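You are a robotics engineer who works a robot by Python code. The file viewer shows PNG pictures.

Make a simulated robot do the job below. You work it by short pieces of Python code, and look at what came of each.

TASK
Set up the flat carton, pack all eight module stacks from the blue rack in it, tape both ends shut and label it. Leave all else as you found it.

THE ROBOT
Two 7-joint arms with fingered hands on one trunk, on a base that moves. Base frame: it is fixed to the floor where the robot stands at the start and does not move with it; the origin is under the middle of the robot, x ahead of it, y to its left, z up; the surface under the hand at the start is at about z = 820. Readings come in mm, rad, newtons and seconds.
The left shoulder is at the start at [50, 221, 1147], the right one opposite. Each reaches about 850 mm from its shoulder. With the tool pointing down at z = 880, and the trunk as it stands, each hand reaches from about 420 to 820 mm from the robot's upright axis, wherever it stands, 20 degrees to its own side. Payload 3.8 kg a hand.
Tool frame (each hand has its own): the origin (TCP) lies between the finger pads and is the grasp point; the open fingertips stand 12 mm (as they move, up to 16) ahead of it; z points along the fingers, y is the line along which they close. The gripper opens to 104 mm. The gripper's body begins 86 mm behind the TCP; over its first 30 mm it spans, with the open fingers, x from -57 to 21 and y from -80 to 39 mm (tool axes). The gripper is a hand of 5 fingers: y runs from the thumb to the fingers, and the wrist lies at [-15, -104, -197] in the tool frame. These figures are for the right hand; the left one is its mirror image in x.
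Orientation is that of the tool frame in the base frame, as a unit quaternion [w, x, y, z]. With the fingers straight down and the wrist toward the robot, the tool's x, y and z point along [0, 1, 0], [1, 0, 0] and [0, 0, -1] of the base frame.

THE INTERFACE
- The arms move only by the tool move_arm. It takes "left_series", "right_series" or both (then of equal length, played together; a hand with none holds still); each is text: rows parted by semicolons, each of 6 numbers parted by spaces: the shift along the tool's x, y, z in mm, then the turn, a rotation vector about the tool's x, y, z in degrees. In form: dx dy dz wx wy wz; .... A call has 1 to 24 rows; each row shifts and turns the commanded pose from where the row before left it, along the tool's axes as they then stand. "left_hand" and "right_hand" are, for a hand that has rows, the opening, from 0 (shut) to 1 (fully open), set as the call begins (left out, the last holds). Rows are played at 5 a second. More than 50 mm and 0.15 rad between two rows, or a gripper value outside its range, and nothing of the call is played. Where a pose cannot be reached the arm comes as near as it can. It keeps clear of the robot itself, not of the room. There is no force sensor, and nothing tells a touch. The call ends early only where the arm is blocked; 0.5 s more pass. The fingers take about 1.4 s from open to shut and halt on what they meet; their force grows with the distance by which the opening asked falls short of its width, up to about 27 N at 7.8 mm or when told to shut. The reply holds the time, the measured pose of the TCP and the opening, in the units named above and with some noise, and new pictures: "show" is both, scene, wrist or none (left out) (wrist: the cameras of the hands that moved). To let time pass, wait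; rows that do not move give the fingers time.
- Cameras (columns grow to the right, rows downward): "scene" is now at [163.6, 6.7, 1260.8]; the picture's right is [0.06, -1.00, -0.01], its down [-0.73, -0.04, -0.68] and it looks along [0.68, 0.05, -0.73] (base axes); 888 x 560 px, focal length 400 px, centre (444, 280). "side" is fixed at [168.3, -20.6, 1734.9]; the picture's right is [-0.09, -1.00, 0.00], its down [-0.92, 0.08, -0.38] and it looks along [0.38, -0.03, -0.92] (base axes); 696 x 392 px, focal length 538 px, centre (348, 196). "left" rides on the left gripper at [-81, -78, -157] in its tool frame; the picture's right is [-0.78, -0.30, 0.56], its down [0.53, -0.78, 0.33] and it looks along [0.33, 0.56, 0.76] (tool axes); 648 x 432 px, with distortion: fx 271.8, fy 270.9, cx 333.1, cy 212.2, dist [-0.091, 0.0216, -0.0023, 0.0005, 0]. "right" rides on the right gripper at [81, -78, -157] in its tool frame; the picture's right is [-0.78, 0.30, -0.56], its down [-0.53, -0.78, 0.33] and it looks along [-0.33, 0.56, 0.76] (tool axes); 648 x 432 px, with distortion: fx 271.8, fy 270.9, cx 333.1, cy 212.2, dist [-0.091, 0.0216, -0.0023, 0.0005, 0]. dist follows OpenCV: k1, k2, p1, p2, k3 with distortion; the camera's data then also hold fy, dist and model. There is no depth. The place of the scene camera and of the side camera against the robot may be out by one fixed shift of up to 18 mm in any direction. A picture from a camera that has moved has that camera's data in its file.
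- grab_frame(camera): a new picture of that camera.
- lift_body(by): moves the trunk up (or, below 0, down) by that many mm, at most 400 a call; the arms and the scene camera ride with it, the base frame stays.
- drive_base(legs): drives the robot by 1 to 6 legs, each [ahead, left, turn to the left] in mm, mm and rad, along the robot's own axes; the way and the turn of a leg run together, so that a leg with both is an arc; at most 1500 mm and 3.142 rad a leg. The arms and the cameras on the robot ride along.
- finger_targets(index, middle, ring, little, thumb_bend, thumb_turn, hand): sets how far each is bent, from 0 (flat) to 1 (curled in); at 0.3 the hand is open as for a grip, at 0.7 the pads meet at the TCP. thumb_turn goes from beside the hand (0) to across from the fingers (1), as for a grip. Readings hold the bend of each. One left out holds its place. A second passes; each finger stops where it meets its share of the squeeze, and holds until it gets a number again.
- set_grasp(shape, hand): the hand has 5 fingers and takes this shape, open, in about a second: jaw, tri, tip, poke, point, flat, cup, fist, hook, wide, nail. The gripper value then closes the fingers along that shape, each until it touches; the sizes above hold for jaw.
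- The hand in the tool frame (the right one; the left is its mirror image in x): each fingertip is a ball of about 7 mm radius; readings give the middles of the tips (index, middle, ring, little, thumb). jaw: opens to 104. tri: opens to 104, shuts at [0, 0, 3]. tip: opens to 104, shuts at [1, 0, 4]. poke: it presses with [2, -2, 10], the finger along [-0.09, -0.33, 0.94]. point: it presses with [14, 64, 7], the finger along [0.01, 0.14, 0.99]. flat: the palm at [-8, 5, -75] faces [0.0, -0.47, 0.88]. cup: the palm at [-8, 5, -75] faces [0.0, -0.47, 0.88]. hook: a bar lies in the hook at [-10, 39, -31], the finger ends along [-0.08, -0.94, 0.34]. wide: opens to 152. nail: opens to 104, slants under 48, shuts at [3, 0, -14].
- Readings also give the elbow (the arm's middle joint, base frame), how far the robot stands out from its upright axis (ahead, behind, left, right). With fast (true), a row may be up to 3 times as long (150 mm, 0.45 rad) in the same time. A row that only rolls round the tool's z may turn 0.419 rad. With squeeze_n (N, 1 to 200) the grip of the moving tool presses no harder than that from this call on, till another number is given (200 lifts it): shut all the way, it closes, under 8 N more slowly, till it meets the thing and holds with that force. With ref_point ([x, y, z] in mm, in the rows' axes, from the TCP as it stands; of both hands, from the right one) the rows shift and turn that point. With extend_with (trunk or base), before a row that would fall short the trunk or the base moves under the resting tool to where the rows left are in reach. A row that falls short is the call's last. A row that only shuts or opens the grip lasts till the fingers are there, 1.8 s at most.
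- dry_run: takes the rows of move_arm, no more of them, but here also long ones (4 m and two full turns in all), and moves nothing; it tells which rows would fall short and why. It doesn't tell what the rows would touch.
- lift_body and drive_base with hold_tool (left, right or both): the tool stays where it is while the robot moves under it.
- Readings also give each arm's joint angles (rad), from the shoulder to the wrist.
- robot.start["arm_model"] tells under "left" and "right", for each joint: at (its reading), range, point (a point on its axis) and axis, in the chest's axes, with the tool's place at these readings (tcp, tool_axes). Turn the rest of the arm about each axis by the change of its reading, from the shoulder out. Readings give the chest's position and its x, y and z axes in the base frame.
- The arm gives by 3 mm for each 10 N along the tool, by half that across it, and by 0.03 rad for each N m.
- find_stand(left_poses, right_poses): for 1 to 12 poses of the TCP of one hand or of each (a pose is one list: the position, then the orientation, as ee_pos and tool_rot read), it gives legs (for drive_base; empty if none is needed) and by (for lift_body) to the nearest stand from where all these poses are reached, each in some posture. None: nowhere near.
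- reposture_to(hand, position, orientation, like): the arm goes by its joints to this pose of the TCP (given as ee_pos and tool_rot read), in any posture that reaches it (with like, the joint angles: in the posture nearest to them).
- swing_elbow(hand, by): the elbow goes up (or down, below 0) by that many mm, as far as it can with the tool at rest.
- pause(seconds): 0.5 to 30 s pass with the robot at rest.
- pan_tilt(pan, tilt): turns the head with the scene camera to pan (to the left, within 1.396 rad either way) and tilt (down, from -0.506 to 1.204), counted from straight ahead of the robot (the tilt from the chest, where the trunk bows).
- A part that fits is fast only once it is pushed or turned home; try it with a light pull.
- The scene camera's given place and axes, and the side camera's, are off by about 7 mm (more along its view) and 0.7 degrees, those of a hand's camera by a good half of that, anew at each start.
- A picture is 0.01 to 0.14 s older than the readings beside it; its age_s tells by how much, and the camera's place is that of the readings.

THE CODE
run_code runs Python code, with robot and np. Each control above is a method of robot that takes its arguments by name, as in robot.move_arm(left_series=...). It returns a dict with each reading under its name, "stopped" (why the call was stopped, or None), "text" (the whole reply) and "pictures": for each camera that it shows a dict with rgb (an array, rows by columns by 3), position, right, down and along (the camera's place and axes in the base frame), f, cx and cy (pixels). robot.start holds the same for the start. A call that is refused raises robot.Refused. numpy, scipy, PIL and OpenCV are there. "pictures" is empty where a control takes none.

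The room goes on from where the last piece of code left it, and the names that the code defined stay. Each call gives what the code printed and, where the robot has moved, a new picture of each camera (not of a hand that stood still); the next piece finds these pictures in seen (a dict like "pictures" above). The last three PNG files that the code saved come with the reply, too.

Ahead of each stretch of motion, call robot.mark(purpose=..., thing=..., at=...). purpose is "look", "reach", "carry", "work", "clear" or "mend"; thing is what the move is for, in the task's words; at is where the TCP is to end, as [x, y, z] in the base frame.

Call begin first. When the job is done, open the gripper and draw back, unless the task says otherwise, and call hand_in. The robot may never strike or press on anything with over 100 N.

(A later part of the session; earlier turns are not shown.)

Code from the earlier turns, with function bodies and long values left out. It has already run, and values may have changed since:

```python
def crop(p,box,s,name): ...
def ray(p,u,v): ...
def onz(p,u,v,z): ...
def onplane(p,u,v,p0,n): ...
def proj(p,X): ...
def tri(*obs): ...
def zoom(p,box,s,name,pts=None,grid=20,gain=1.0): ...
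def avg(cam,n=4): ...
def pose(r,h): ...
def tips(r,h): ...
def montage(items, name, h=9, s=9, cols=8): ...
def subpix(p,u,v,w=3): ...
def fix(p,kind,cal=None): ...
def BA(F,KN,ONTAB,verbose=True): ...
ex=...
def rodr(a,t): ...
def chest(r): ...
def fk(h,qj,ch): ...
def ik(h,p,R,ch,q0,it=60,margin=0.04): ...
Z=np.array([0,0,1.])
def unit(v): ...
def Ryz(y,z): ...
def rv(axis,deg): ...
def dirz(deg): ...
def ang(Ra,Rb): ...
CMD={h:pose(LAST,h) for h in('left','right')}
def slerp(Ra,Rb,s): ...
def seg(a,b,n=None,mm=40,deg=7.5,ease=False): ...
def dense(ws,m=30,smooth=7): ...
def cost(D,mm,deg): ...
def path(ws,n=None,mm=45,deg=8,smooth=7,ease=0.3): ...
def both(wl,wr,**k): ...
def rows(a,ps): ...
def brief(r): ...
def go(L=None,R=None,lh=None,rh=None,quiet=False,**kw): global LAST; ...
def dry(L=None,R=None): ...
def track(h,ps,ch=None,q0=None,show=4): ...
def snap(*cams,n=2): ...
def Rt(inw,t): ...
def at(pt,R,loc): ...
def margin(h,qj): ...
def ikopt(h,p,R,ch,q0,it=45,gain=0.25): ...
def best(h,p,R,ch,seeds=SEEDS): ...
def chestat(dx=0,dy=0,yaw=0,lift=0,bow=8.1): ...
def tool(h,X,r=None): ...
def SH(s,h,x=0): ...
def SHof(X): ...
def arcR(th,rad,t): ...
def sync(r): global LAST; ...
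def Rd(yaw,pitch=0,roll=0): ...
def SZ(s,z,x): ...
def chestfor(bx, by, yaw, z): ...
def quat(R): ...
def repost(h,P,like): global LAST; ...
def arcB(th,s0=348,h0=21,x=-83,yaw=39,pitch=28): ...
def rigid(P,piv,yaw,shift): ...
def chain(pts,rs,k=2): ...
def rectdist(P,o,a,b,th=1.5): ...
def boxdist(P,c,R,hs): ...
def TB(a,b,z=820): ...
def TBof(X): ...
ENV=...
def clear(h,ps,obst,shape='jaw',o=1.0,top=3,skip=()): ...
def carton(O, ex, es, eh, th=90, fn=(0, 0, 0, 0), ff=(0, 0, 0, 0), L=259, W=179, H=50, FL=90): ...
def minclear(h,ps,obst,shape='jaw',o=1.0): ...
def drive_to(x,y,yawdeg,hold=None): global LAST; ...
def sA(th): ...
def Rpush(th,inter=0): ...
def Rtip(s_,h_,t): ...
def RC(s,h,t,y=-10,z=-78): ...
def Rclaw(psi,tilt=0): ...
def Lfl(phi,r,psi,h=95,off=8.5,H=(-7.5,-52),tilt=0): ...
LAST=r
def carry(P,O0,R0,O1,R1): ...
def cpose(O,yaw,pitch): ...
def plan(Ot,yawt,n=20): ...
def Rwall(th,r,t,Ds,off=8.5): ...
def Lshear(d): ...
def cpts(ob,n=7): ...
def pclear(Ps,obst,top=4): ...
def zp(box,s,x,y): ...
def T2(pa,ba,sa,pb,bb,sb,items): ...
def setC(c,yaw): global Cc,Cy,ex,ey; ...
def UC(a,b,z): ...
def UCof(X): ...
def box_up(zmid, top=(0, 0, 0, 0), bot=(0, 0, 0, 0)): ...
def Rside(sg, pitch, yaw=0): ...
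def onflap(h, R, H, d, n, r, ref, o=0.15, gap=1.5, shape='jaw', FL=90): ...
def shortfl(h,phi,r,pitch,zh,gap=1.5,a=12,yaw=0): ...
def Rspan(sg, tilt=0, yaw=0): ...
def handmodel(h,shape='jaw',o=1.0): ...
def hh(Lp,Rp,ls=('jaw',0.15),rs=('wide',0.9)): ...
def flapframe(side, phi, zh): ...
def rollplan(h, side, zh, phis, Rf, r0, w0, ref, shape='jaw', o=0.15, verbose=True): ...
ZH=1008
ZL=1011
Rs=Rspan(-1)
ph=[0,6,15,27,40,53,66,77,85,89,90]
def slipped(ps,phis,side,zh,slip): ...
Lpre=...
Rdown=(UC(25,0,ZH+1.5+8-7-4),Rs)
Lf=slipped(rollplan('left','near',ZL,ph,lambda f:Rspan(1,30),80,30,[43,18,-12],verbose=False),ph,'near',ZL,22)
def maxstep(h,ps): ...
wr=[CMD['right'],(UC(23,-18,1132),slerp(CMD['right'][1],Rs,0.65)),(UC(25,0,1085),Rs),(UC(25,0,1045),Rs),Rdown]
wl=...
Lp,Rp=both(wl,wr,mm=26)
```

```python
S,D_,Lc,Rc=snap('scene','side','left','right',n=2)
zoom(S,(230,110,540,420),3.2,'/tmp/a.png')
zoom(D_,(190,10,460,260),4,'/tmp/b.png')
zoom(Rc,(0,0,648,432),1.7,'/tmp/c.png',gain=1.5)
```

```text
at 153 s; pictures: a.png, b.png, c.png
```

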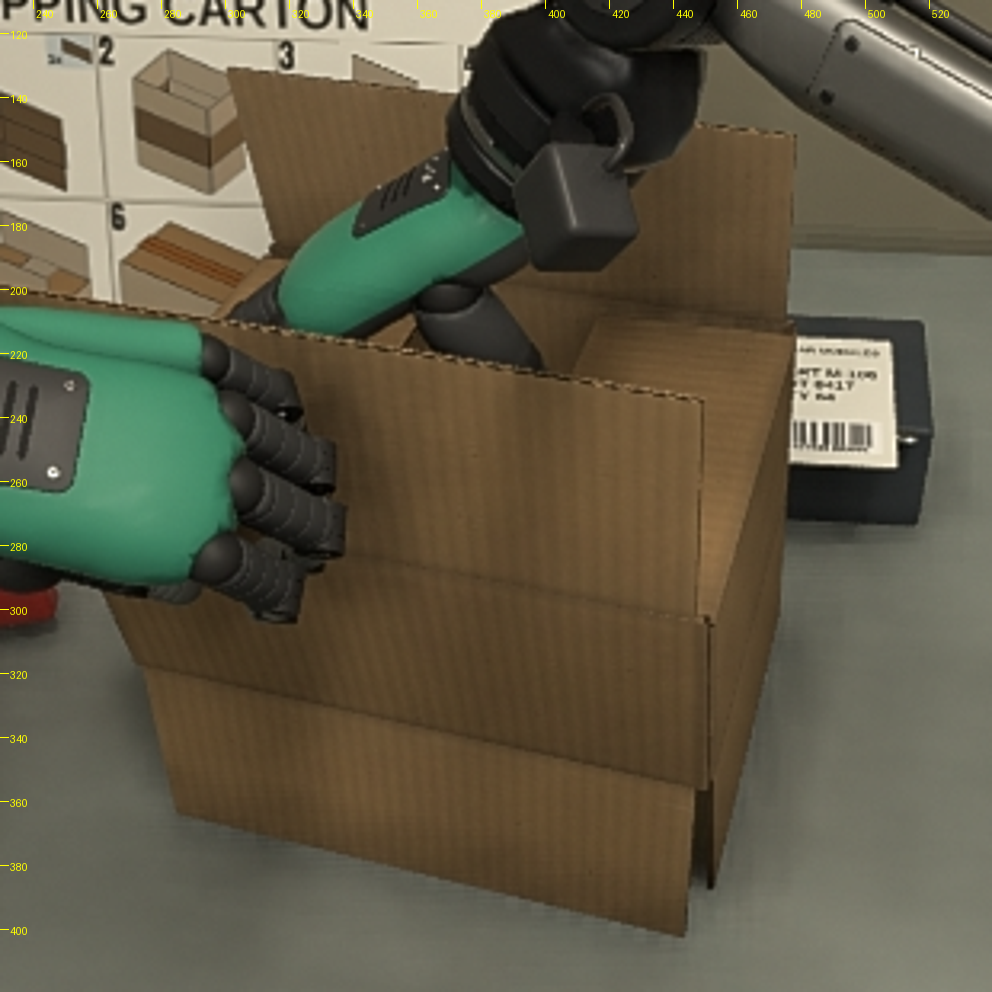

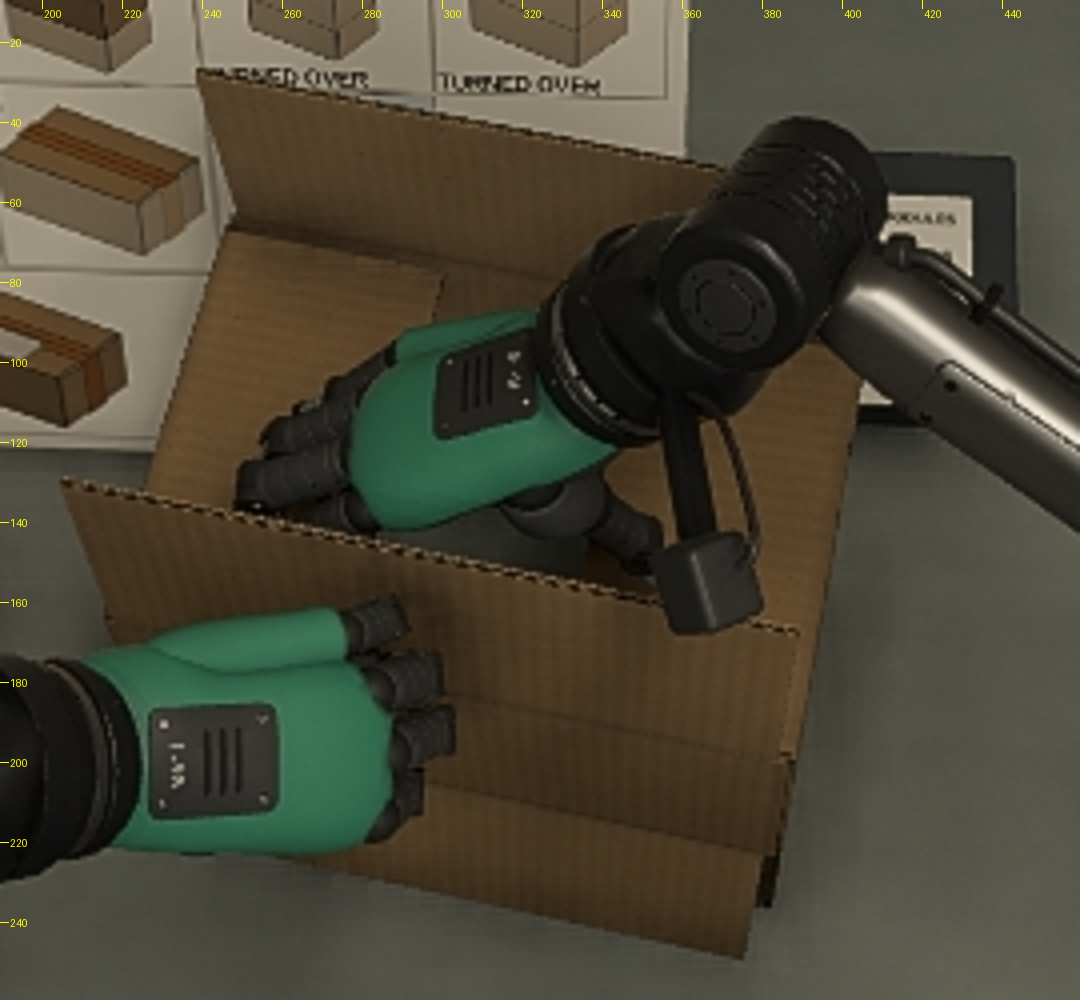

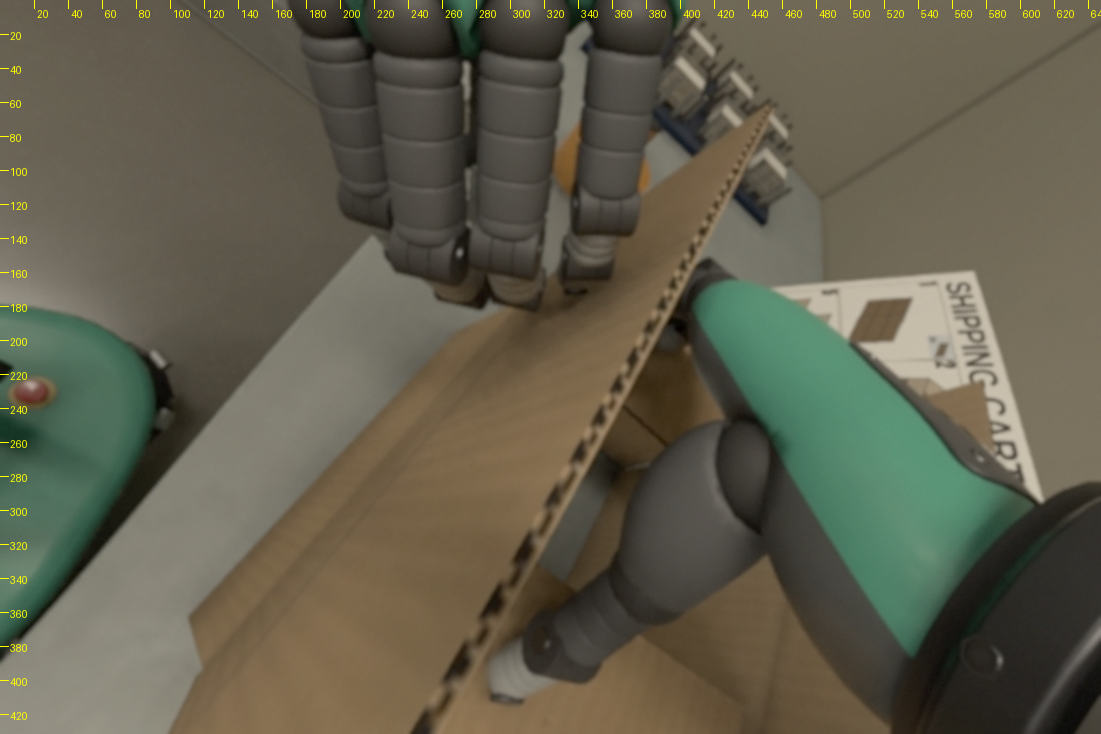

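```python
o=T2(S,(230,110),3.2,D_,(190,10),4,[('fl top',(228,68),(197,70)),('nr top',(703,400),(798,633)),('nr hinge',(710,620),(790,759)),('nr lohinge',(707,789),(775,856)),('nr foot',(685,936),(743,958)),('r foot',(713,889),(768,906)),('far hinge L',(273,245),(235,215)),('Lshort far tip',(418,282),(442,272))])
for nm,its in [('nl top',[(D_,*zp((190,10),4,62,481)),(Rc,*zp((0,0),1.7,770,104))]),('nl foot',[(S,*zp((230,110),3.2,177,812)),(Lc,513,339)]),('nl lohinge',[(S,*zp((230,110),3.2,135,663)),(Lc,449,366)]),('nl hinge',[(D_,*zp((190,10),4,107,617)),(Lc,361,399)])]:
    X,e=tri(*its); o[nm]=X; print(nm,X.round(1),e,TBof(X).round(1))
print(onz(S,*zp((230,110),3.2,796,136),1102))
sg=ENV['sign']; pts=[sg[1],sg[1]+sg[2],sg[1]+sg[3],sg[1]+sg[2]+sg[3]]
print([np.round(proj(S,p),1) for p in pts],[np.round(proj(D_,p),1) for p in pts])
zoom(S,(180,80,540,300),3,'/tmp/a.png',pts=[np.ravel(proj(S,p)) for p in pts+[np.array([670,-205,896.]),np.array([781,-219,896.])]])
zoom(D_,(100,0,460,140),3,'/tmp/b.png',pts=[np.ravel(proj(D_,p)) for p in pts+[np.array([670,-205,896.]),np.array([781,-219,896.])]])
```

```text
fl top [ 711.5  107.  1103.1] [0.3, 0.3] [[ 297.1  486.  1103.1]]
nr top [ 467.4  -87.5 1101.6] [0.7, 0.7] [[  79.7  262.  1101.6]]
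nr hinge [ 460.4  -90.  1009.4] [0.6, 0.6] [[  73.1  258.6 1009.4]]
nr lohinge [458.  -89.7 910.7] [0.3, 0.3] [[ 70.7 258.6 910.7]]
nr foot [443.5 -79.4 819.4] [0.4, 0.4] [[ 55.  266.9 819.4]]
r foot [466.9 -93.2 818.6] [0.6, 0.6] [[ 80.  256.3 818.6]]
far hinge L [ 713.4  108.4 1013.9] [0.4, 0.4] [[ 298.8  487.6 1013.9]]
Lshort far tip [ 676.1   30.  1015.6] [3.7, 3.7] [[ 271.8  405.1 1015.6]]
nl top [ 543.4  153.6 1101.6] [0.5, 0.5] [[ 124.4  510.8 1101.6]]
nl foot [520.8 162.6 821. ] [0.9, 0.9] [[100.8 516.8 821. ]]
nl lohinge [538.  160.3 909.9] [0.1, 0.1] [[118.2 516.8 909.9]]
nl hinge [ 538.6  159.  1008.7] [0.5, 0.5] [[ 119.   515.6 1008.7]]
[ 636.7 -134.7 1102. ]
[array([[432.6, 279.7]]), array([[215.5, 268.1]]), array([[436.5, 105.3]]), array([[200.4,  99.8]])] [array([[358. , 126.8]]), array([[142.5, 118.3]]), array([[362. , -41.4]]), array([[103.9, -49.7]])]
at 153 s; pictures: a.png, b.png
```

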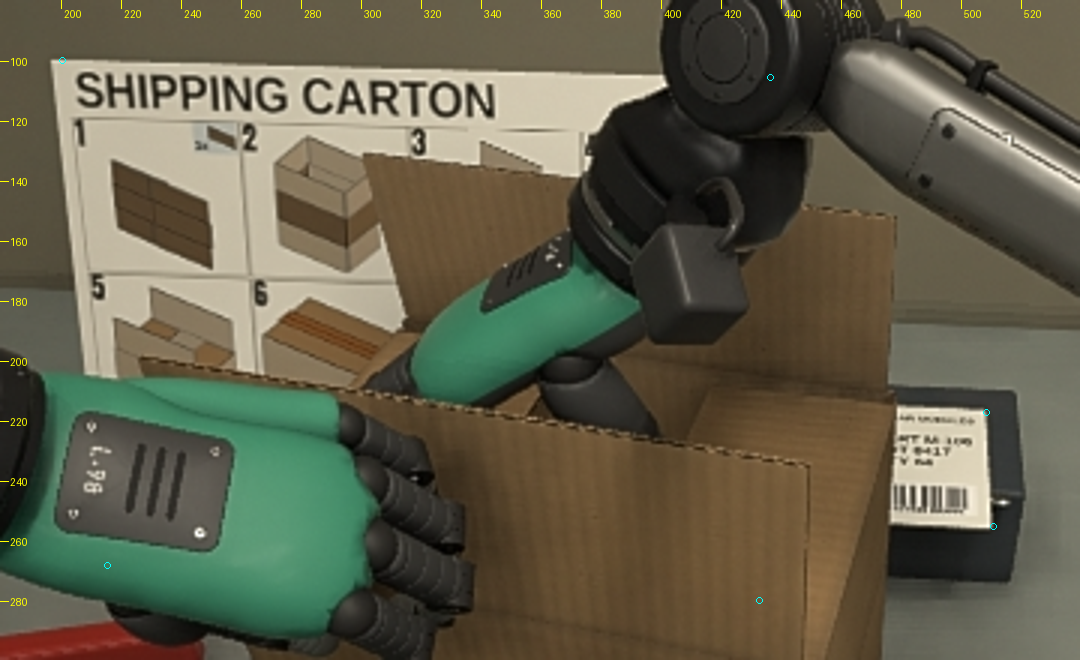

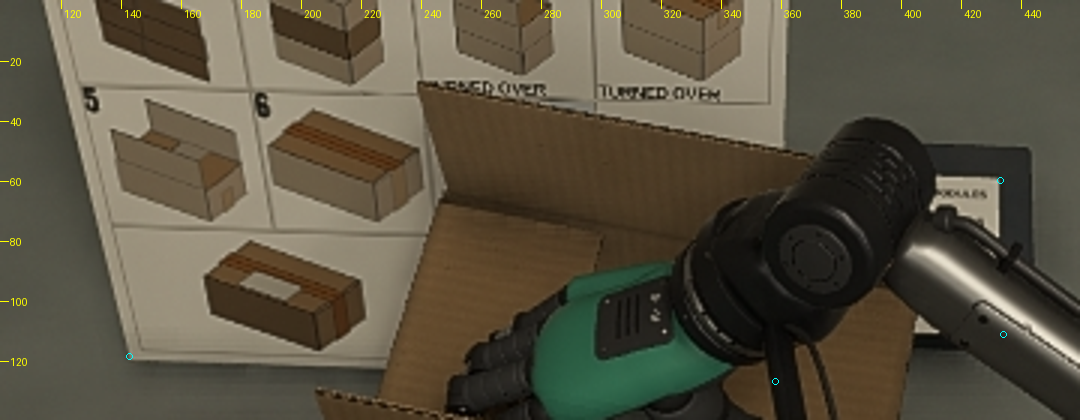

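```python
e=o['nl hinge']-o['nr hinge']; yaw=np.degrees(np.arctan2(-e[0],e[1])); c=(o['nl hinge']+o['nr hinge'])/2+dirz(yaw)[0]*93; setC(c,yaw); print(Cc,Cy)
print(UCof(tips(LAST,'right')).round(),UCof(o['far hinge L']),UCof(o['fl top']))
B1=box_up(960,top=(0,-90,0,-90)); C_old=(Cc.copy(),Cy)
Rdeep=(CMD['right'][0]-Z*36,CMD['right'][1])
Rback=rigid(Rdeep,Cc,-6-Cy,np.array([518,28,0])-Cc)
setC([518,28],-6); B2=box_up(960,top=(0,-125,0,-125))
print(UCof(Rback[0]))
ph=[0,5,12,21,32,44,56,67,77,85,89,91]
for yw,pt in((40,45),(50,50),(30,55)):
    Lf=rollplan('left','far',ZL,ph,lambda f:Rside(1,pt,yw),72,55,[0,-16,3])
    hh(Lf,[Rback]); print(UCof(Lf[0][0]).round(),UCof(Lf[-1][0]).round(),track('left',path([CMD['left'],(UC(0,140,1160),Lf[0][1]),Lf[0]])+Lf,show=0))
```

```text
[588.2   6.6   0. ] -17.448892901943477
[[ -70.   73. 1013.]
 [ -52.   78. 1012.]
 [ -37.   82. 1017.]
 [ -20.   81. 1037.]
 [ -31.  -72. 1015.]] [  88.9  134.7 1013.9] [  87.5  132.8 1103.1]
[-46.6   1.6 970.5]
[(0, 'thumb', 84, 72), (5, 'thumb', 83, 72), (12, 'thumb', 82, 72), (21, 'thumb', 68, 54), (32, 'thumb', 67, 54), (44, 'thumb', 65, 54), (56, 'thumb', 63, 54), (67, 'thumb', 62, 54), (77, 'ring', 19, 50), (85, 'lit', 4, 64), (89, 'lit', 4, 64), (91, 'lit', 3, 64)]
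hand-hand (27, 'thumb', 'lit', 10)
[ 118.   46. 1085.] [  50.   46. 1042.] (array([ 1.5,  0.1, -0.5,  0.1,  1.5, -1.7, -0.7]), np.float64(47.244905548480155), np.float64(0.04000000000000001))
[(0, 'thumb', 85, 71), (5, 'thumb', 84, 71), (12, 'thumb', 70, 54), (21, 'thumb', 69, 54), (32, 'thumb', 67, 54), (44, 'thumb', 65, 54), (56, 'thumb', 64, 54), (67, 'thumb', 62, 54), (77, 'ring', 20, 44), (85, 'ring', 19, 44), (89, 'lit', 3, 56), (91, 'lit', 2, 56)]
hand-hand (26, 'thumb', 'lit', 9)
[ 114.   44. 1085.] [  47.   44. 1038.] (array([ 1.3,  0.4, -0.8,  0.8,  1.8, -1.6, -0.5]), np.float64(56.768147776547345), np.float64(0.04000000000000001))
[(0, 'thumb', 86, 69), (5, 'thumb', 85, 69), (12, 'thumb', 84, 69), (21, 'thumb', 83, 69), (32, 'thumb', 65, 54), (44, 'thumb', 63, 54), (56, 'thumb', 62, 54), (67, 'thumb', 60, 54), (77, 'ring', 17, 59), (85, 'ring', 16, 59), (89, 'ring', 16, 59), (91, 'ring', 16, 59)]
hand-hand (26, 'thumb', 'lit', 11)
[ 123.   48. 1085.] [  51.   48. 1035.] (array([ 1.1,  0.7, -0.9,  1.3,  1.8, -1.3, -0.1]), np.float64(0.0029883299319359725), np.float64(0.4637324946627026))
at 153 s; pictures: none, as the robot has not moved
```

```python
Lf=rollplan('left','far',ZL,ph,lambda f:Rside(1,55+6*f/90,30),76,58,[0,-10,3],o=0.03); hh(Lf,[Rback],ls=('jaw',0.03))
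pl,Rl=CMD['left']
Lover=(UC(128,75,1148),Lf[0][1])
wl=[CMD['left'],(pl+np.array([-35,22,35]),Rl),(pl+np.array([-40,75,125]),slerp(Rl,Lover[1],0.3)),(UC(40,135,1165),slerp(Rl,Lover[1],0.75)),Lover]
Lp=path(wl,mm=32); n=len(Lp)
Rp=path([CMD['right'],Rdeep],n=5); Rp+=path([Rdeep,Rback],n=n-5)
print(n,maxstep('left',Lp),maxstep('right',Rp)); hh(Lp,Rp); print(track('left',Lp+Lf,show=0)[1:])
clear('left',Lp[2:6],B1,o=0.15); clear('left',Lp[5:],B2,o=0.15); clear('left',Lp,ENV,o=0.15)
for i in range(5,n):
    f=np.linalg.norm(Rp[i][0]-Rdeep[0])/np.linalg.norm(Rback[0]-Rdeep[0]); setC(C_old[0][:2]*(1-f)+f*np.array([518,28]),C_old[1]*(1-f)-6*f)
    if i%2: clear('left',[Lp[i]],box_up(960,top=(0,-125,0,-125)),o=0.15,top=1)
setC([518,28],-6)
```

```text
[(0, 'thumb', 90, 73), (5, 'thumb', 89, 73), (12, 'thumb', 88, 73), (21, 'thumb', 86, 73), (32, 'thumb', 84, 73), (44, 'thumb', 66, 57), (56, 'thumb', 64, 57), (67, 'thumb', 63, 57), (77, 'ring', 30, 69), (85, 'ring', 29, 69), (89, 'ring', 29, 69), (91, 'ring', 28, 69)]
hand-hand (22, 'thumb', 'lit', 11)
16 (np.float64(27.7), np.float64(7.5)) (np.float64(8.2), np.float64(1.2))
hand-hand (33, 'lit', 'palm', 0)
(np.float64(0.023340930756839462), np.float64(0.3218175790611806))
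left clear: [((38, 'lit', 0), 'BCf'), ((84, 'ring', 0), 'BC'), ((88, 'ring', 0), 'ABf')]
left clear: [((29, 'thumb', 0), 'BCf'), ((38, 'thumb', 9), 'DAf'), ((118, 'thumb', 0), 'BC')]
left clear: [((166, 'lit', 15), 'sign'), ((205, 'idx', 0), 'table'), ((270, 'thumb', 0), 'gunh')]
left clear: [((70, 'ring', 0), 'BCf')]
left clear: [((48, 'mid', 0), 'BCf')]
left clear: [((54, 'thumb', 0), 'BCf')]
left clear: [((61, 'ring', 0), 'DAf')]
left clear: [((36, 'ring', 0), 'DAf')]
left clear: [((40, 'thumb', 0), 'DAf')]
at 153 s; pictures: none, as the robot has not moved
```

```python
robot.mark(purpose='mend',thing='carton',at=Rback[0].round().tolist())
go(L=Lp,R=Rp,lh=0.03)
print(UCof(tips(LAST,'right')).round(),LAST['right_fingertips'])
```

```text
left [ 650.7   91.  1145.7] err [-2.4  1.8 -2.3] 0.4deg w 4.6 q [1.58, 0.31, -0.86, 0.48, 1.72, -1.51, -0.32] elb [318.0, 232.0, 1236.0]
right [469.2  35.3 970.9] err [-2.6  0.9  0.4] 0.3deg w 135.6 q [1.11, 0.29, -1.08, 1.5, 1.4, -1.29, -0.61] elb [320.0, -336.0, 1103.0]
t 156.5 stopped None chest [9.1, -72.4, 1234.4] base [20.8, -72.8, 0.053]
[[ -70.   72.  978.]
 [ -53.   77.  977.]
 [ -38.   82.  981.]
 [ -21.   82. 1002.]
 [ -31.  -68.  979.]] [[6.1, 72.5, -7.3], [-11.1, 73.9, -6.4], [-27.0, 75.7, -10.5], [-43.8, 71.9, -31.2], [-3.1, -72.7, -7.6]]
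at 156 s; pictures: scene, right, left, side
```

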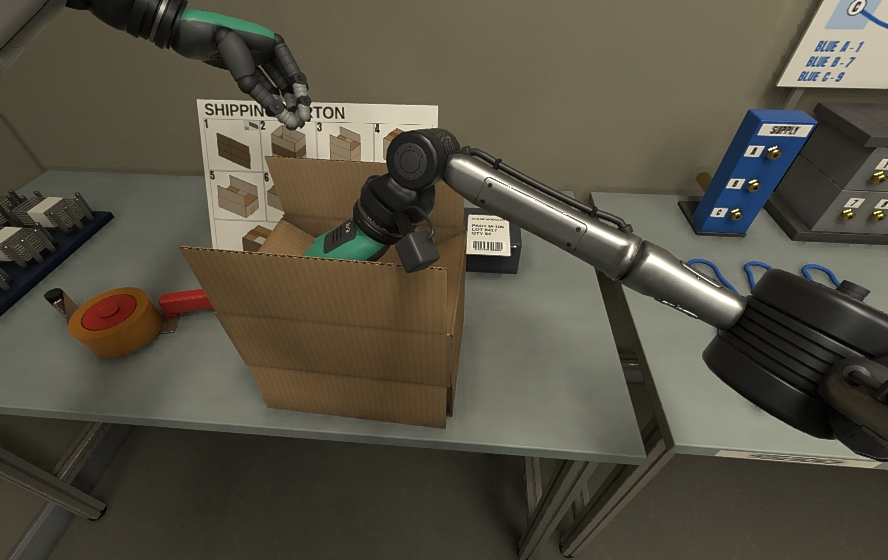

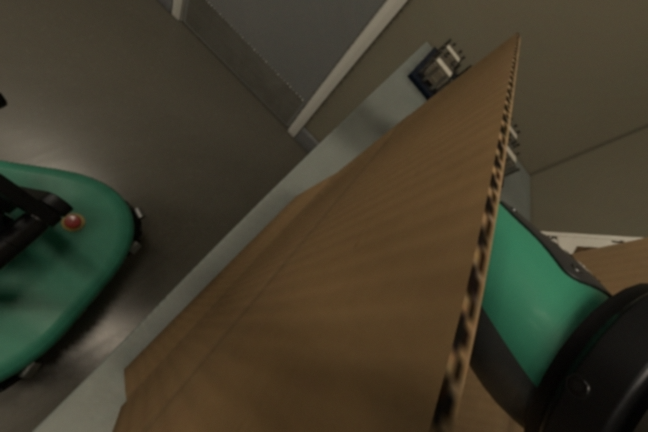

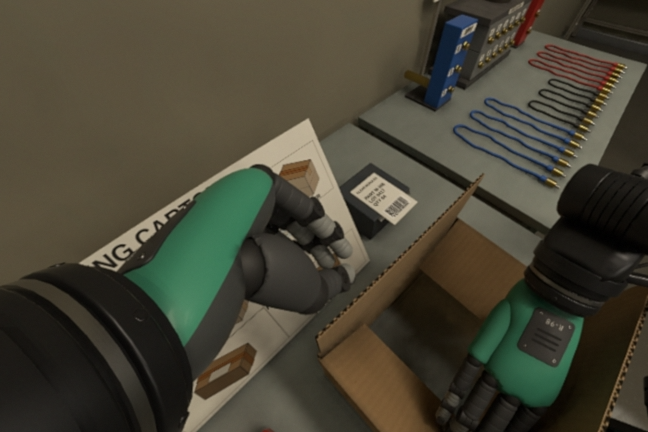

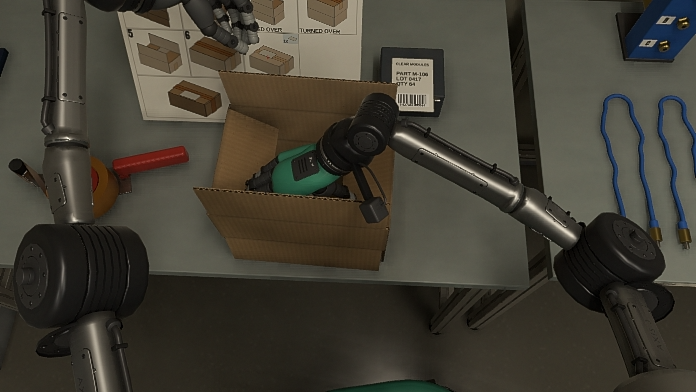

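```python
S,D_,Lc=snap('scene','side','left',n=2)
o={}
for nm,its in [('nl',[(S,181,247),(D_,193,187)]),('nr',[(S,446,268),(D_,388,205)]),('fl',[(S,265,156),(D_,220,71),(Lc,316,336)]),('fr',[(D_,397,85),(Lc,484,174)]),('hl',[(S,217,312),(D_,210,213)]),('hr',[(S,448,335),(D_,387,227)]),('footl',[(S,267,406),(D_,234,257)]),('footr',[(S,445,428),(D_,378,270)])]:
    X,e=tri(*its); o[nm]=X; print(nm,X.round(1),UCof(X).round(1),e)
e=o['nl']-o['nr']+o['fl']-o['fr']; setC(np.mean([o[k] for k in('nl','nr','fl','fr')],0),np.degrees(np.arctan2(-e[0],e[1]))); print(Cc,Cy)
for k in o: print(k,UCof(o[k]).round(1))
print(UCof(tips(LAST,'right')).round())
```

```text
nl [ 461.1  167.1 1101.4] [ -71.1  132.4 1101.4] [0.3, 0.3]
nr [ 414.   -80.9 1105.9] [ -92.  -119.1 1105.9] [1.6, 1.6]
fl [ 639.4  135.9 1101. ] [ 109.5  120.  1101. ] [1.2, 1.9, 1.0]
fr [ 594.5 -112.6 1101.3] [  90.8 -131.8 1101.3] [1.0, 1.0]
hl [ 458.7  167.3 1011.6] [ -73.6  132.4 1011.6] [0.7, 0.7]
hr [ 419.2  -84.9 1005.1] [ -86.5 -122.6 1005.1] [0.3, 0.3]
footl [448.8 170.2 820.6] [-83.7 134.2 820.6] [0.2, 0.2]
footr [405.3 -80.  818.8] [-100.8 -119.2  818.8] [0.1, 0.1]
[527.3  27.4   0. ] -10.50075601848037
nl [ -90.5  125.3 1101.4]
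nr [ -91.6 -127.1 1105.9]
fl [  90.5  127.2 1101. ]
fr [  91.6 -125.4 1101.3]
hl [ -93.   125.1 1011.6]
hr [ -85.8 -130.1 1005.1]
footl [-103.2  126.1  820.6]
footr [-100.4 -127.9  818.8]
[[ -85.   65.  978.]
 [ -69.   71.  977.]
 [ -54.   77.  981.]
 [ -36.   79. 1002.]
 [ -35.  -72.  979.]]
at 156 s; pictures: none, as the robot has not moved
```

```python
Lf0=rollplan('left','far',ZL,ph,lambda f:Rside(1,55+6*f/90,30),76,45,[0,-10,3],o=0.03)
sl=np.interp(ph,[0,32,56,91],[0,-11,-9,4])
Lf=[(P[0]+flapframe('far',f,ZL)[1]*s,P[1]) for P,f,s in zip(Lf0,ph,sl)]
Lp=path([CMD['left'],(Lf[0][0]+ex*15+Z*25,Lf[0][1]),(Lf[0][0]+ex*8+Z*4,Lf[0][1]),Lf[0]],mm=22)+Lf[1:5]
hh(Lf,[CMD['right']],ls=('jaw',0.03)); print(maxstep('left',Lp),track('left',Lp,show=0)[1:])
robot.mark(purpose='work',thing='carton far long flap',at=Lf[-1][0].round().tolist())
go(L=Lp)
```

```text
[(0, 'thumb', 90, 60), (5, 'thumb', 89, 60), (12, 'thumb', 88, 60), (21, 'thumb', 86, 60), (32, 'thumb', 84, 60), (44, 'thumb', 66, 44), (56, 'thumb', 64, 44), (67, 'thumb', 63, 44), (77, 'ring', 30, 56), (85, 'ring', 29, 56), (89, 'ring', 29, 56), (91, 'ring', 28, 56)]
hand-hand (25, 'thumb', 'lit', 11)
(np.float64(19.1), np.float64(1.4)) (np.float64(3.3212541643729145), np.float64(0.22092696433418757))
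left [ 656.    64.9 1128.7] err [43.2 10.9 61. ] 3.4deg w 4.6 q [1.64, 0.16, -0.84, 0.21, 1.69, -1.51, -0.47] elb [329.0, 191.0, 1252.0]
right [469.3  35.5 971.2] err [-2.5  1.1  0.7] 0.3deg w 135.7 q [1.12, 0.3, -1.1, 1.5, 1.41, -1.28, -0.61] elb [321.0, -336.0, 1107.0]
t 157.4 stopped None chest [7.6, -73.0, 1234.9] base [20.8, -72.7, 0.053]
at 157 s; pictures: scene, left, side
```

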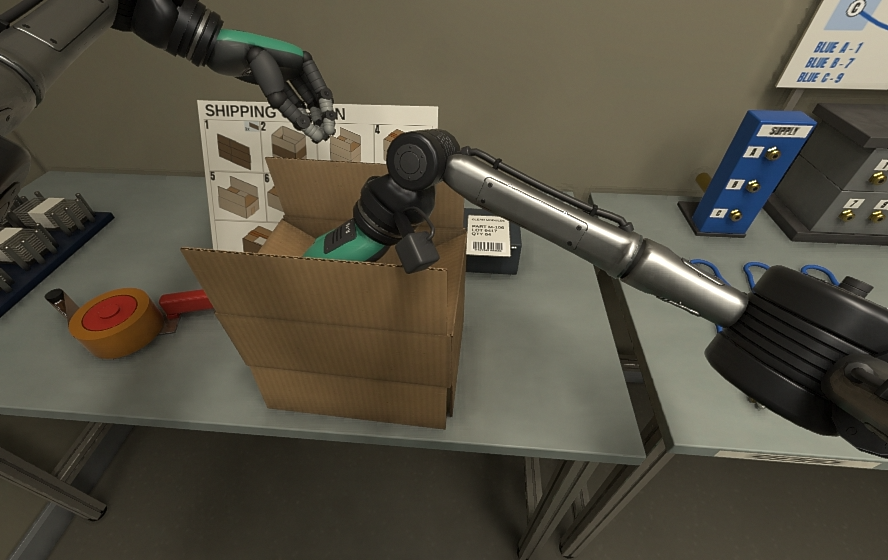

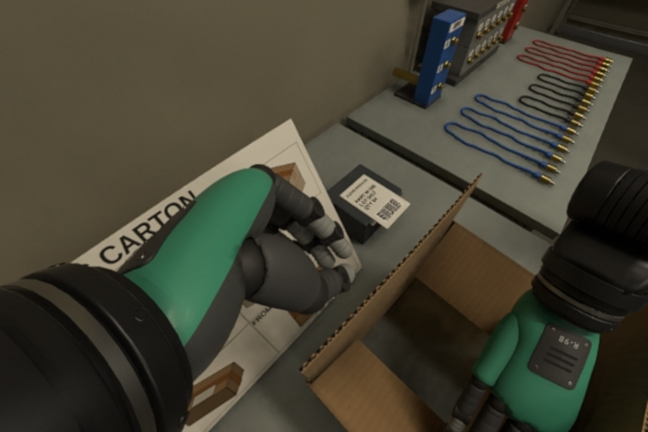

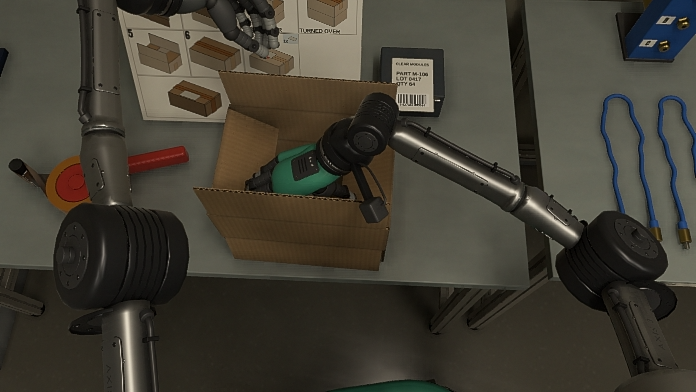

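```python
print(LAST['text'][:600]); print([k for k in LAST])
print([P[0].round(1) for P in Lp[:4]])
r=robot.dry_run(left_series='0 0 0 0 0 0'); print(r['text'][:500]); print(tips(LAST,'left').round())
```

```text
time_s: 157.4
left_ee_pos: [656.0, 64.9, 1128.7]
left_tool_rot: [0.132, 0.857, 0.418, -0.272]
left_width: 4.6
left_shape: jaw
left_bend: [0.7, 0.69, 0.69, 0.69, 0.68, 1.0]
left_fingertips: [[-5.9, 8.1, 4.3], [10.9, 7.3, 3.9], [28.8, 8.9, 0.4], [42.9, 10.8, -11.7], [0.1, -9.6, 2.7]]
left_joint angles: [1.635, 0.155, -0.843, 0.208, 1.691, -1.513, -0.466]
left_elbow: [328.7, 191.2, 1252.1]
left hand out of reach, approached as far as the arm can: row 3 (row 3: the arm is stretched; short by 19.0 mm and 0.017 rad)
right_ee_pos: [469.3, 35.5, 971.2]
right_tool_rot: [-0.002, -0.05, 0.999, -0.001]
ri
['stopped', 'text', 'time_s', 'left_ee_pos', 'left_tool_rot', 'left_width', 'left_shape', 'left_bend', 'left_fingertips', 'left_joint angles', 'left_elbow', 'left hand out of reach, approached as far as the arm can', 'right_ee_pos', 'right_tool_rot', 'right_width', 'right_shape', 'right_bend', 'right_fingertips', 'right_joint angles', 'right_elbow', "left joints allow a turn about the tool's z of", 'trunk travel left (down, up)', 'robot x, y, heading', 'stands out', 'chest position', 'chest axes', 'head pan, tilt', 'pictures']
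[array([ 656.6,   78. , 1139.7]), array([ 661. ,   63.9, 1129.4]), array([ 664.3,   50.4, 1116.4]), array([ 661.3,   44.8, 1100. ])]
every row is in reach
left fingertips at the last pose, as now bent (base frame): [[661.0, 54.0, 1128.0], [670.0, 64.0, 1118.0], [680.0, 77.0, 1111.0], [694.0, 91.0, 1113.0], [650.0, 70.0, 1125.0]]
[[ 658.   54. 1129.]
 [ 666.   66. 1119.]
 [ 677.   78. 1112.]
 [ 690.   91. 1114.]
 [ 648.   70. 1126.]]
at 157 s; pictures: scene, side
```

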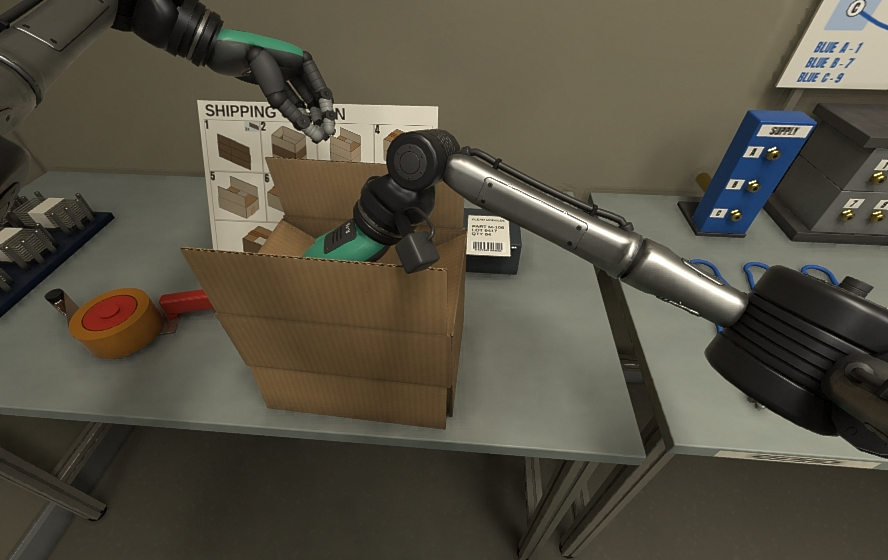

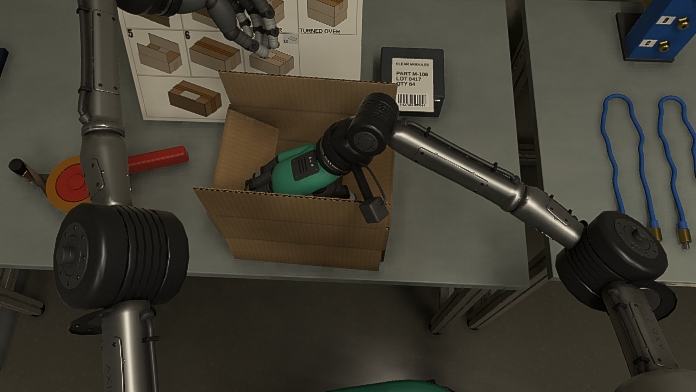

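```python
import re, json
def getcmd(h):
    r=robot.dry_run(**{h+'_series':'0 0 0 0 0 0'}); m=re.search(h+r' fingertips at the last pose[^:]*: (\[\[.*?\]\])',r['text']); T=np.array(json.loads(m.group(1)))
    p,R=pose(LAST,h); return (p+(T-tips(LAST,h)).mean(0),R)
_go=go
def go(L=None,R=None,lh=None,rh=None,quiet=False,force=False,**kw):
    global LAST
    if not force:
        for h,ps in(('left',L),('right',R)):
            if ps:
                s=maxstep(h,ps); k=3 if kw.get('fast') else 1
                assert s[0]<=49.5*k and s[1]<=8.5*k,('step',h,s)
                q,w,m=track(h,ps,show=0); assert w<1.0,('IK',h,w,m)
    n=len(L or R); i=0; nch=int(np.ceil(n/24)); sz=int(np.ceil(n/nch))
    while i<n:
        a=dict(kw); d={}
        if L: d['left_series']=rows(CMD['left'],L[i:i+sz])
        if R: d['right_series']=rows(CMD['right'],R[i:i+sz])
        if not force:
            t=robot.dry_run(**d)['text']; assert t.startswith('every row is in reach'),t
        if i==0:
            if lh is not None: a['left_hand']=float(lh)
            if rh is not None: a['right_hand']=float(rh)
        r=robot.move_arm(**a,**d); LAST=r
        if L: CMD['left']=L[i:i+sz][-1]
        if R: CMD['right']=R[i:i+sz][-1]
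        i+=sz
        odd=[l for l in r['text'].split('\n') if l.split(':')[0] not in KNOWN]
        if odd or r['stopped']:
            print('NOTE',odd,r['stopped'])
            if r['stopped'] or any('reach' in l or 'short' in l or 'block' in l for l in odd):
                for h in('left','right'): CMD[h]=getcmd(h)
                brief(r); raise RuntimeError('move ended early')
    if not quiet: brief(r)
    return r
KNOWN=set(k for k in LAST if 'out of reach' not in k)
CMD['left']=getcmd('left'); print(CMD['left'][0],getcmd('right')[0],CMD['right'][0])
for yw in(10,18):
    Lf0=rollplan('left','far',ZL,ph,lambda f:Rside(1,55+6*f/90,yw+(30-yw)*f/90),76,58,[0,-10,3],o=0.03)
    sl=np.interp(ph,[0,32,56,91],[0,-11,-9,4])
    Lf=[(P[0]+flapframe('far',f,ZL)[1]*s,P[1]) for P,f,s in zip(Lf0,ph,sl)]
    Lp=path([CMD['left'],(Lf[0][0]+ex*12+Z*22,Lf[0][1]),(Lf[0][0]+ex*7+Z*4,Lf[0][1]),Lf[0]],mm=22)+Lf[1:5]
    hh(Lf,[CMD['right']],ls=('jaw',0.03)); print(UCof(Lf[0][0]),UCof(Lf[-1][0]),maxstep('left',Lp),track('left',Lp,show=3)[1:])
```

```text
[ 659.2   64.4 1127.8] [470.4  35.7 969. ] [471.8  34.4 970.5]
[(0, 'thumb', 90, 70), (5, 'thumb', 89, 70), (12, 'thumb', 88, 69), (21, 'thumb', 86, 69), (32, 'thumb', 84, 68), (44, 'thumb', 64, 54), (56, 'thumb', 62, 54), (67, 'thumb', 61, 54), (77, 'ring', 29, 67), (85, 'ring', 28, 67), (89, 'ring', 28, 67), (91, 'ring', 27, 67)]
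hand-hand (31, 'thumb', 'lit', 11)
left 0 [ 663.4   62.8 1122.7] [1.52, 0.28, -0.84, 0.53, 1.67, -1.42, -0.25] e 0 0 elb [ 319.  226. 1219.] wr [ 643.  225. 1275.]
left 3 [ 660.7   61.6 1089.5] [1.32, 0.48, -0.87, 0.98, 1.59, -1.2, 0.09] e 0 0 elb [ 292.  277. 1169.] wr [ 607.  216. 1242.]
left 6 [ 630.8   64.8 1077.3] [1.26, 0.55, -0.86, 1.12, 1.62, -1.23, 0.07] e 0 0 elb [ 278.  297. 1155.] wr [ 588.  219. 1233.]
left 7 [ 618.7   65.9 1067.6] [1.23, 0.57, -0.86, 1.16, 1.63, -1.23, 0.04] e 0 0 elb [ 272.  302. 1149.] wr [ 582.  220. 1225.]
[ 124.9   58.  1089.5] [  39.    52.7 1032.4] (np.float64(15.5), np.float64(6.9)) (np.float64(0.01627947488470787), np.float64(0.4968004102543555))
[(0, 'thumb', 90, 71), (5, 'thumb', 89, 71), (12, 'thumb', 88, 71), (21, 'thumb', 86, 71), (32, 'thumb', 84, 70), (44, 'thumb', 65, 56), (56, 'thumb', 63, 55), (67, 'thumb', 62, 55), (77, 'ring', 29, 68), (85, 'ring', 28, 68), (89, 'ring', 28, 68), (91, 'ring', 28, 68)]
hand-hand (31, 'thumb', 'lit', 11)
left 0 [ 665.6   61.  1118.5] [1.52, 0.26, -0.85, 0.49, 1.67, -1.41, -0.27] e 0 0 elb [ 320.  220. 1221.] wr [ 645.  223. 1271.]
left 3 [ 650.9   61.7 1087.5] [1.35, 0.42, -0.85, 0.85, 1.65, -1.31, -0.1] e 0 0 elb [ 300.  263. 1176.] wr [ 620.  221. 1241.]
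left 6 [ 617.4   66.3 1067.7] [1.25, 0.53, -0.84, 1.07, 1.66, -1.31, -0.08] e 0 0 elb [ 280.  291. 1153.] wr [ 594.  224. 1225.]
[ 123.1   56.5 1089.5] [  38.6   53.5 1032.4] (np.float64(17.3), np.float64(5.4)) (np.float64(0.011027967127103716), np.float64(0.45885854543453325))
at 157 s; pictures: scene, side
```

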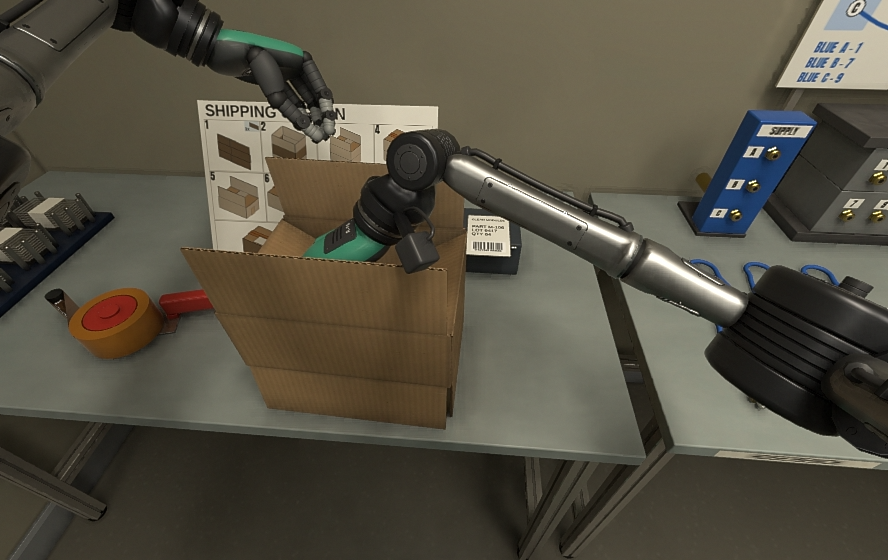

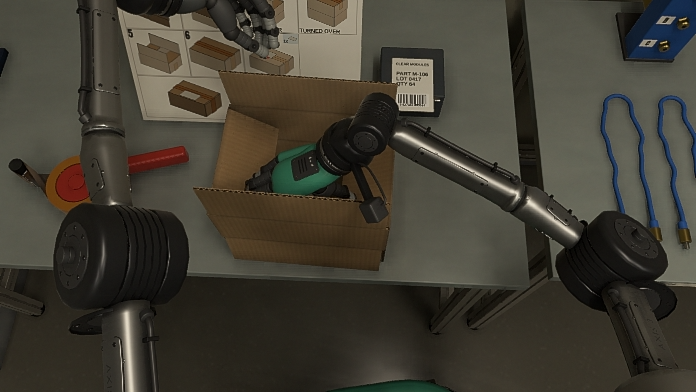

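```python
CMD['right']=(getcmd('right')[0],CMD['right'][1])
yw=10
Lf0=rollplan('left','far',ZL,ph,lambda f:Rside(1,55+6*f/90,yw+(30-yw)*f/90),74,50,[0,-10,3],o=0.03,verbose=False)
Lf=[(P[0]+flapframe('far',f,ZL)[1]*s,P[1]) for P,f,s in zip(Lf0,ph,sl)]
Lp=path([CMD['left'],(Lf[0][0]+ex*9+Z*20,Lf[0][1]),(Lf[0][0]+ex*6+Z*4,Lf[0][1]),Lf[0]],mm=18,deg=6)+Lf[1:5]
go(L=Lp)
```

```text
left [ 618.7   58.4 1067.3] err [0.4 0.6 1.4] 0.3deg w 2.8 q [1.26, 0.6, -0.94, 1.18, 1.68, -1.19, 0.05] elb [272.0, 308.0, 1155.0]
right [469.2  35.9 972.2] err [-1.2  0.2  3.2] 0.3deg w 135.8 q [1.13, 0.3, -1.09, 1.5, 1.41, -1.28, -0.6] elb [322.0, -336.0, 1103.0]
t 159.7 stopped None chest [8.6, -72.9, 1234.2] base [20.9, -72.7, 0.053]
at 160 s; pictures: scene, left, side
```

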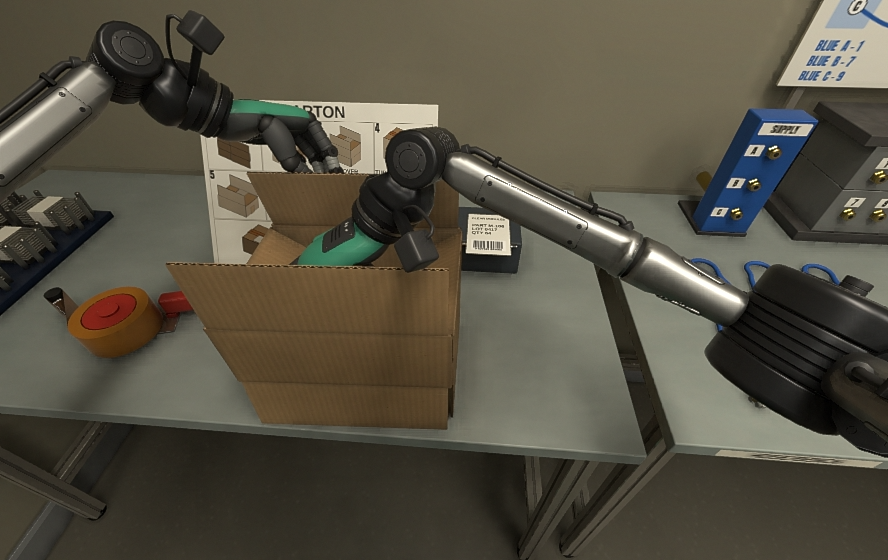

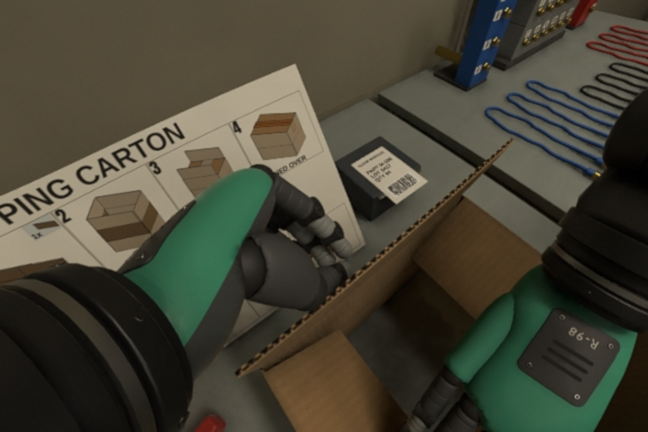

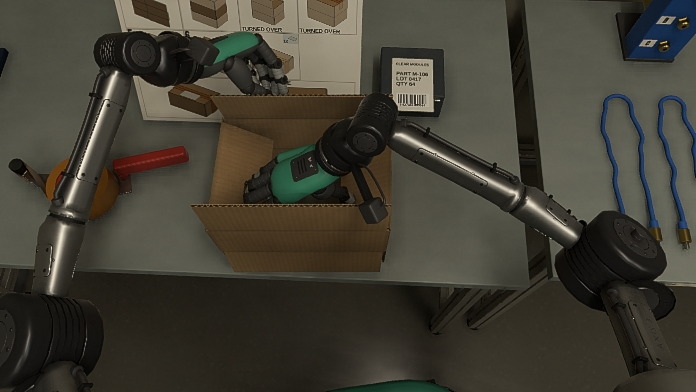

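```python
S,D_,Lc=snap('scene','side','left',n=2)
o={}
for nm,its in [('nl',[(S,166,263),(D_,191,205)]),('nr',[(S,448,268),(D_,388,206)]),('fl',[(S,248,172),(D_,215,96),(Lc,238,375)]),('fr',[(S,461,176),(Lc,513,140)]),('hl',[(S,205,328),(D_,207,227)]),('hr',[(S,449,335),(D_,387,227)]),('footl',[(S,262,423),(D_,233,271)]),('footr',[(S,447,428),(D_,380,271)]),('fhl',[(S,273,225),(D_,221,122),(Lc,264,370)])]:
    X,e=tri(*its); o[nm]=X; print(nm,X.round(1),TBof(X).round(1),e)
e=o['nl']-o['nr']; yaw=np.degrees(np.arctan2(-e[0],e[1])); setC((o['nl']+o['nr'])/2+dirz(yaw)[0]*92,yaw); print(Cc,Cy)
for k in o: print(k,UCof(o[k]).round(1))
print(UCof(tips(LAST,'right')).round(),UCof(tips(LAST,'left')).round())
```

```text
nl [ 435.6  168.6 1102.9] [[  15.6  511.9 1102.9]] [0.2, 0.2]
nr [ 412.8  -81.6 1105.8] [[  24.8  260.9 1105.8]] [2.4, 2.4]
fl [ 596.5  144.1 1102.6] [[ 178.3  508.2 1102.6]] [0.3, 3.5, 3.2]
fr [ 578.3 -107.4 1099.1] [[ 192.2  256.3 1099.1]] [1.0, 1.0]
hl [ 437.7  172.2 1009.7] [[  17.2  515.8 1009.7]] [1.5, 1.5]
hr [ 420.1  -85.5 1002.7] [[  32.5  257.9 1002.7]] [0.1, 0.1]
footl [425.7 172.9 814.5] [[  5.2 515.  814.5]] [0.2, 0.2]
footr [401.5 -82.6 825.5] [[ 13.7 258.4 825.5]] [0.1, 0.1]
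fhl [ 611.5  149.7 1012. ] [[ 192.4  515.6 1012. ]] [3.8, 3.8, 0.6]
[515.8  35.1   0. ] -5.211454175781549
nl [ -92.   125.6 1102.9]
nr [ -92.  -125.6 1105.8]
fl [  70.5  115.9 1102.6]
fr [  75.1 -136.3 1099.1]
hl [ -90.2  129.4 1009.7]
hr [ -84.4 -128.8 1002.7]
footl [-102.3  129.   814.5]
footr [-103.2 -127.7  825.5]
fhl [  84.8  122.8 1012. ]
[[ -67.   68.  979.]
 [ -51.   71.  979.]
 [ -34.   76.  983.]
 [ -17.   75. 1003.]
 [ -30.  -76.  979.]] [[ 105.   23. 1067.]
 [ 112.   36. 1058.]
 [ 118.   51. 1051.]
 [ 127.   67. 1054.]
 [  94.   35. 1064.]]
at 160 s; pictures: none, as the robot has not moved
```

```python
Rn=Rside(1,80,0)
Lpre=(UC(87,88,1102+10+12),Rn)
pl,Rl=CMD['left']
Lp=path([CMD['left'],(pl+ex*14+Z*22,slerp(Rl,Rn,0.15)),(UC(108,68,1128),slerp(Rl,Rn,0.6)),Lpre],mm=20,deg=6)
print(track('left',Lp,show=0)[1:]); hh(Lp,[CMD['right']],ls=('jaw',0.03)); clear('left',Lp[2:],box_up(960,top=(-4,-125,0,-125)),o=0.03)
robot.mark(purpose='mend',thing='carton far long flap',at=Lpre[0].round().tolist())
go(L=Lp,lh=0.0,squeeze_n=200)
```

```text
(np.float64(0.0007774121333967699), np.float64(0.718574533542574))
hand-hand (81, 'thumb', 'palm', 0)
left clear: [((5, 'thumb', 0), 'DAf'), ((84, 'ring', 0), 'DA'), ((100, 'lit', 0), 'AB')]
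left [ 610.4  117.9 1123.3] err [-0.1  3.  -0.7] 0.2deg w 0.1 q [1.48, 0.78, -1.11, 1.57, 1.22, -1.29, 0.65] elb [254.0, 349.0, 1208.0]
right [469.9  36.2 971.8] err [-0.5  0.5  2.8] 0.3deg w 135.8 q [1.13, 0.3, -1.09, 1.5, 1.41, -1.28, -0.6] elb [322.0, -340.0, 1102.0]
t 161.6 stopped None chest [8.7, -73.1, 1233.8] base [20.9, -72.7, 0.053]
at 162 s; pictures: scene, left, side
```

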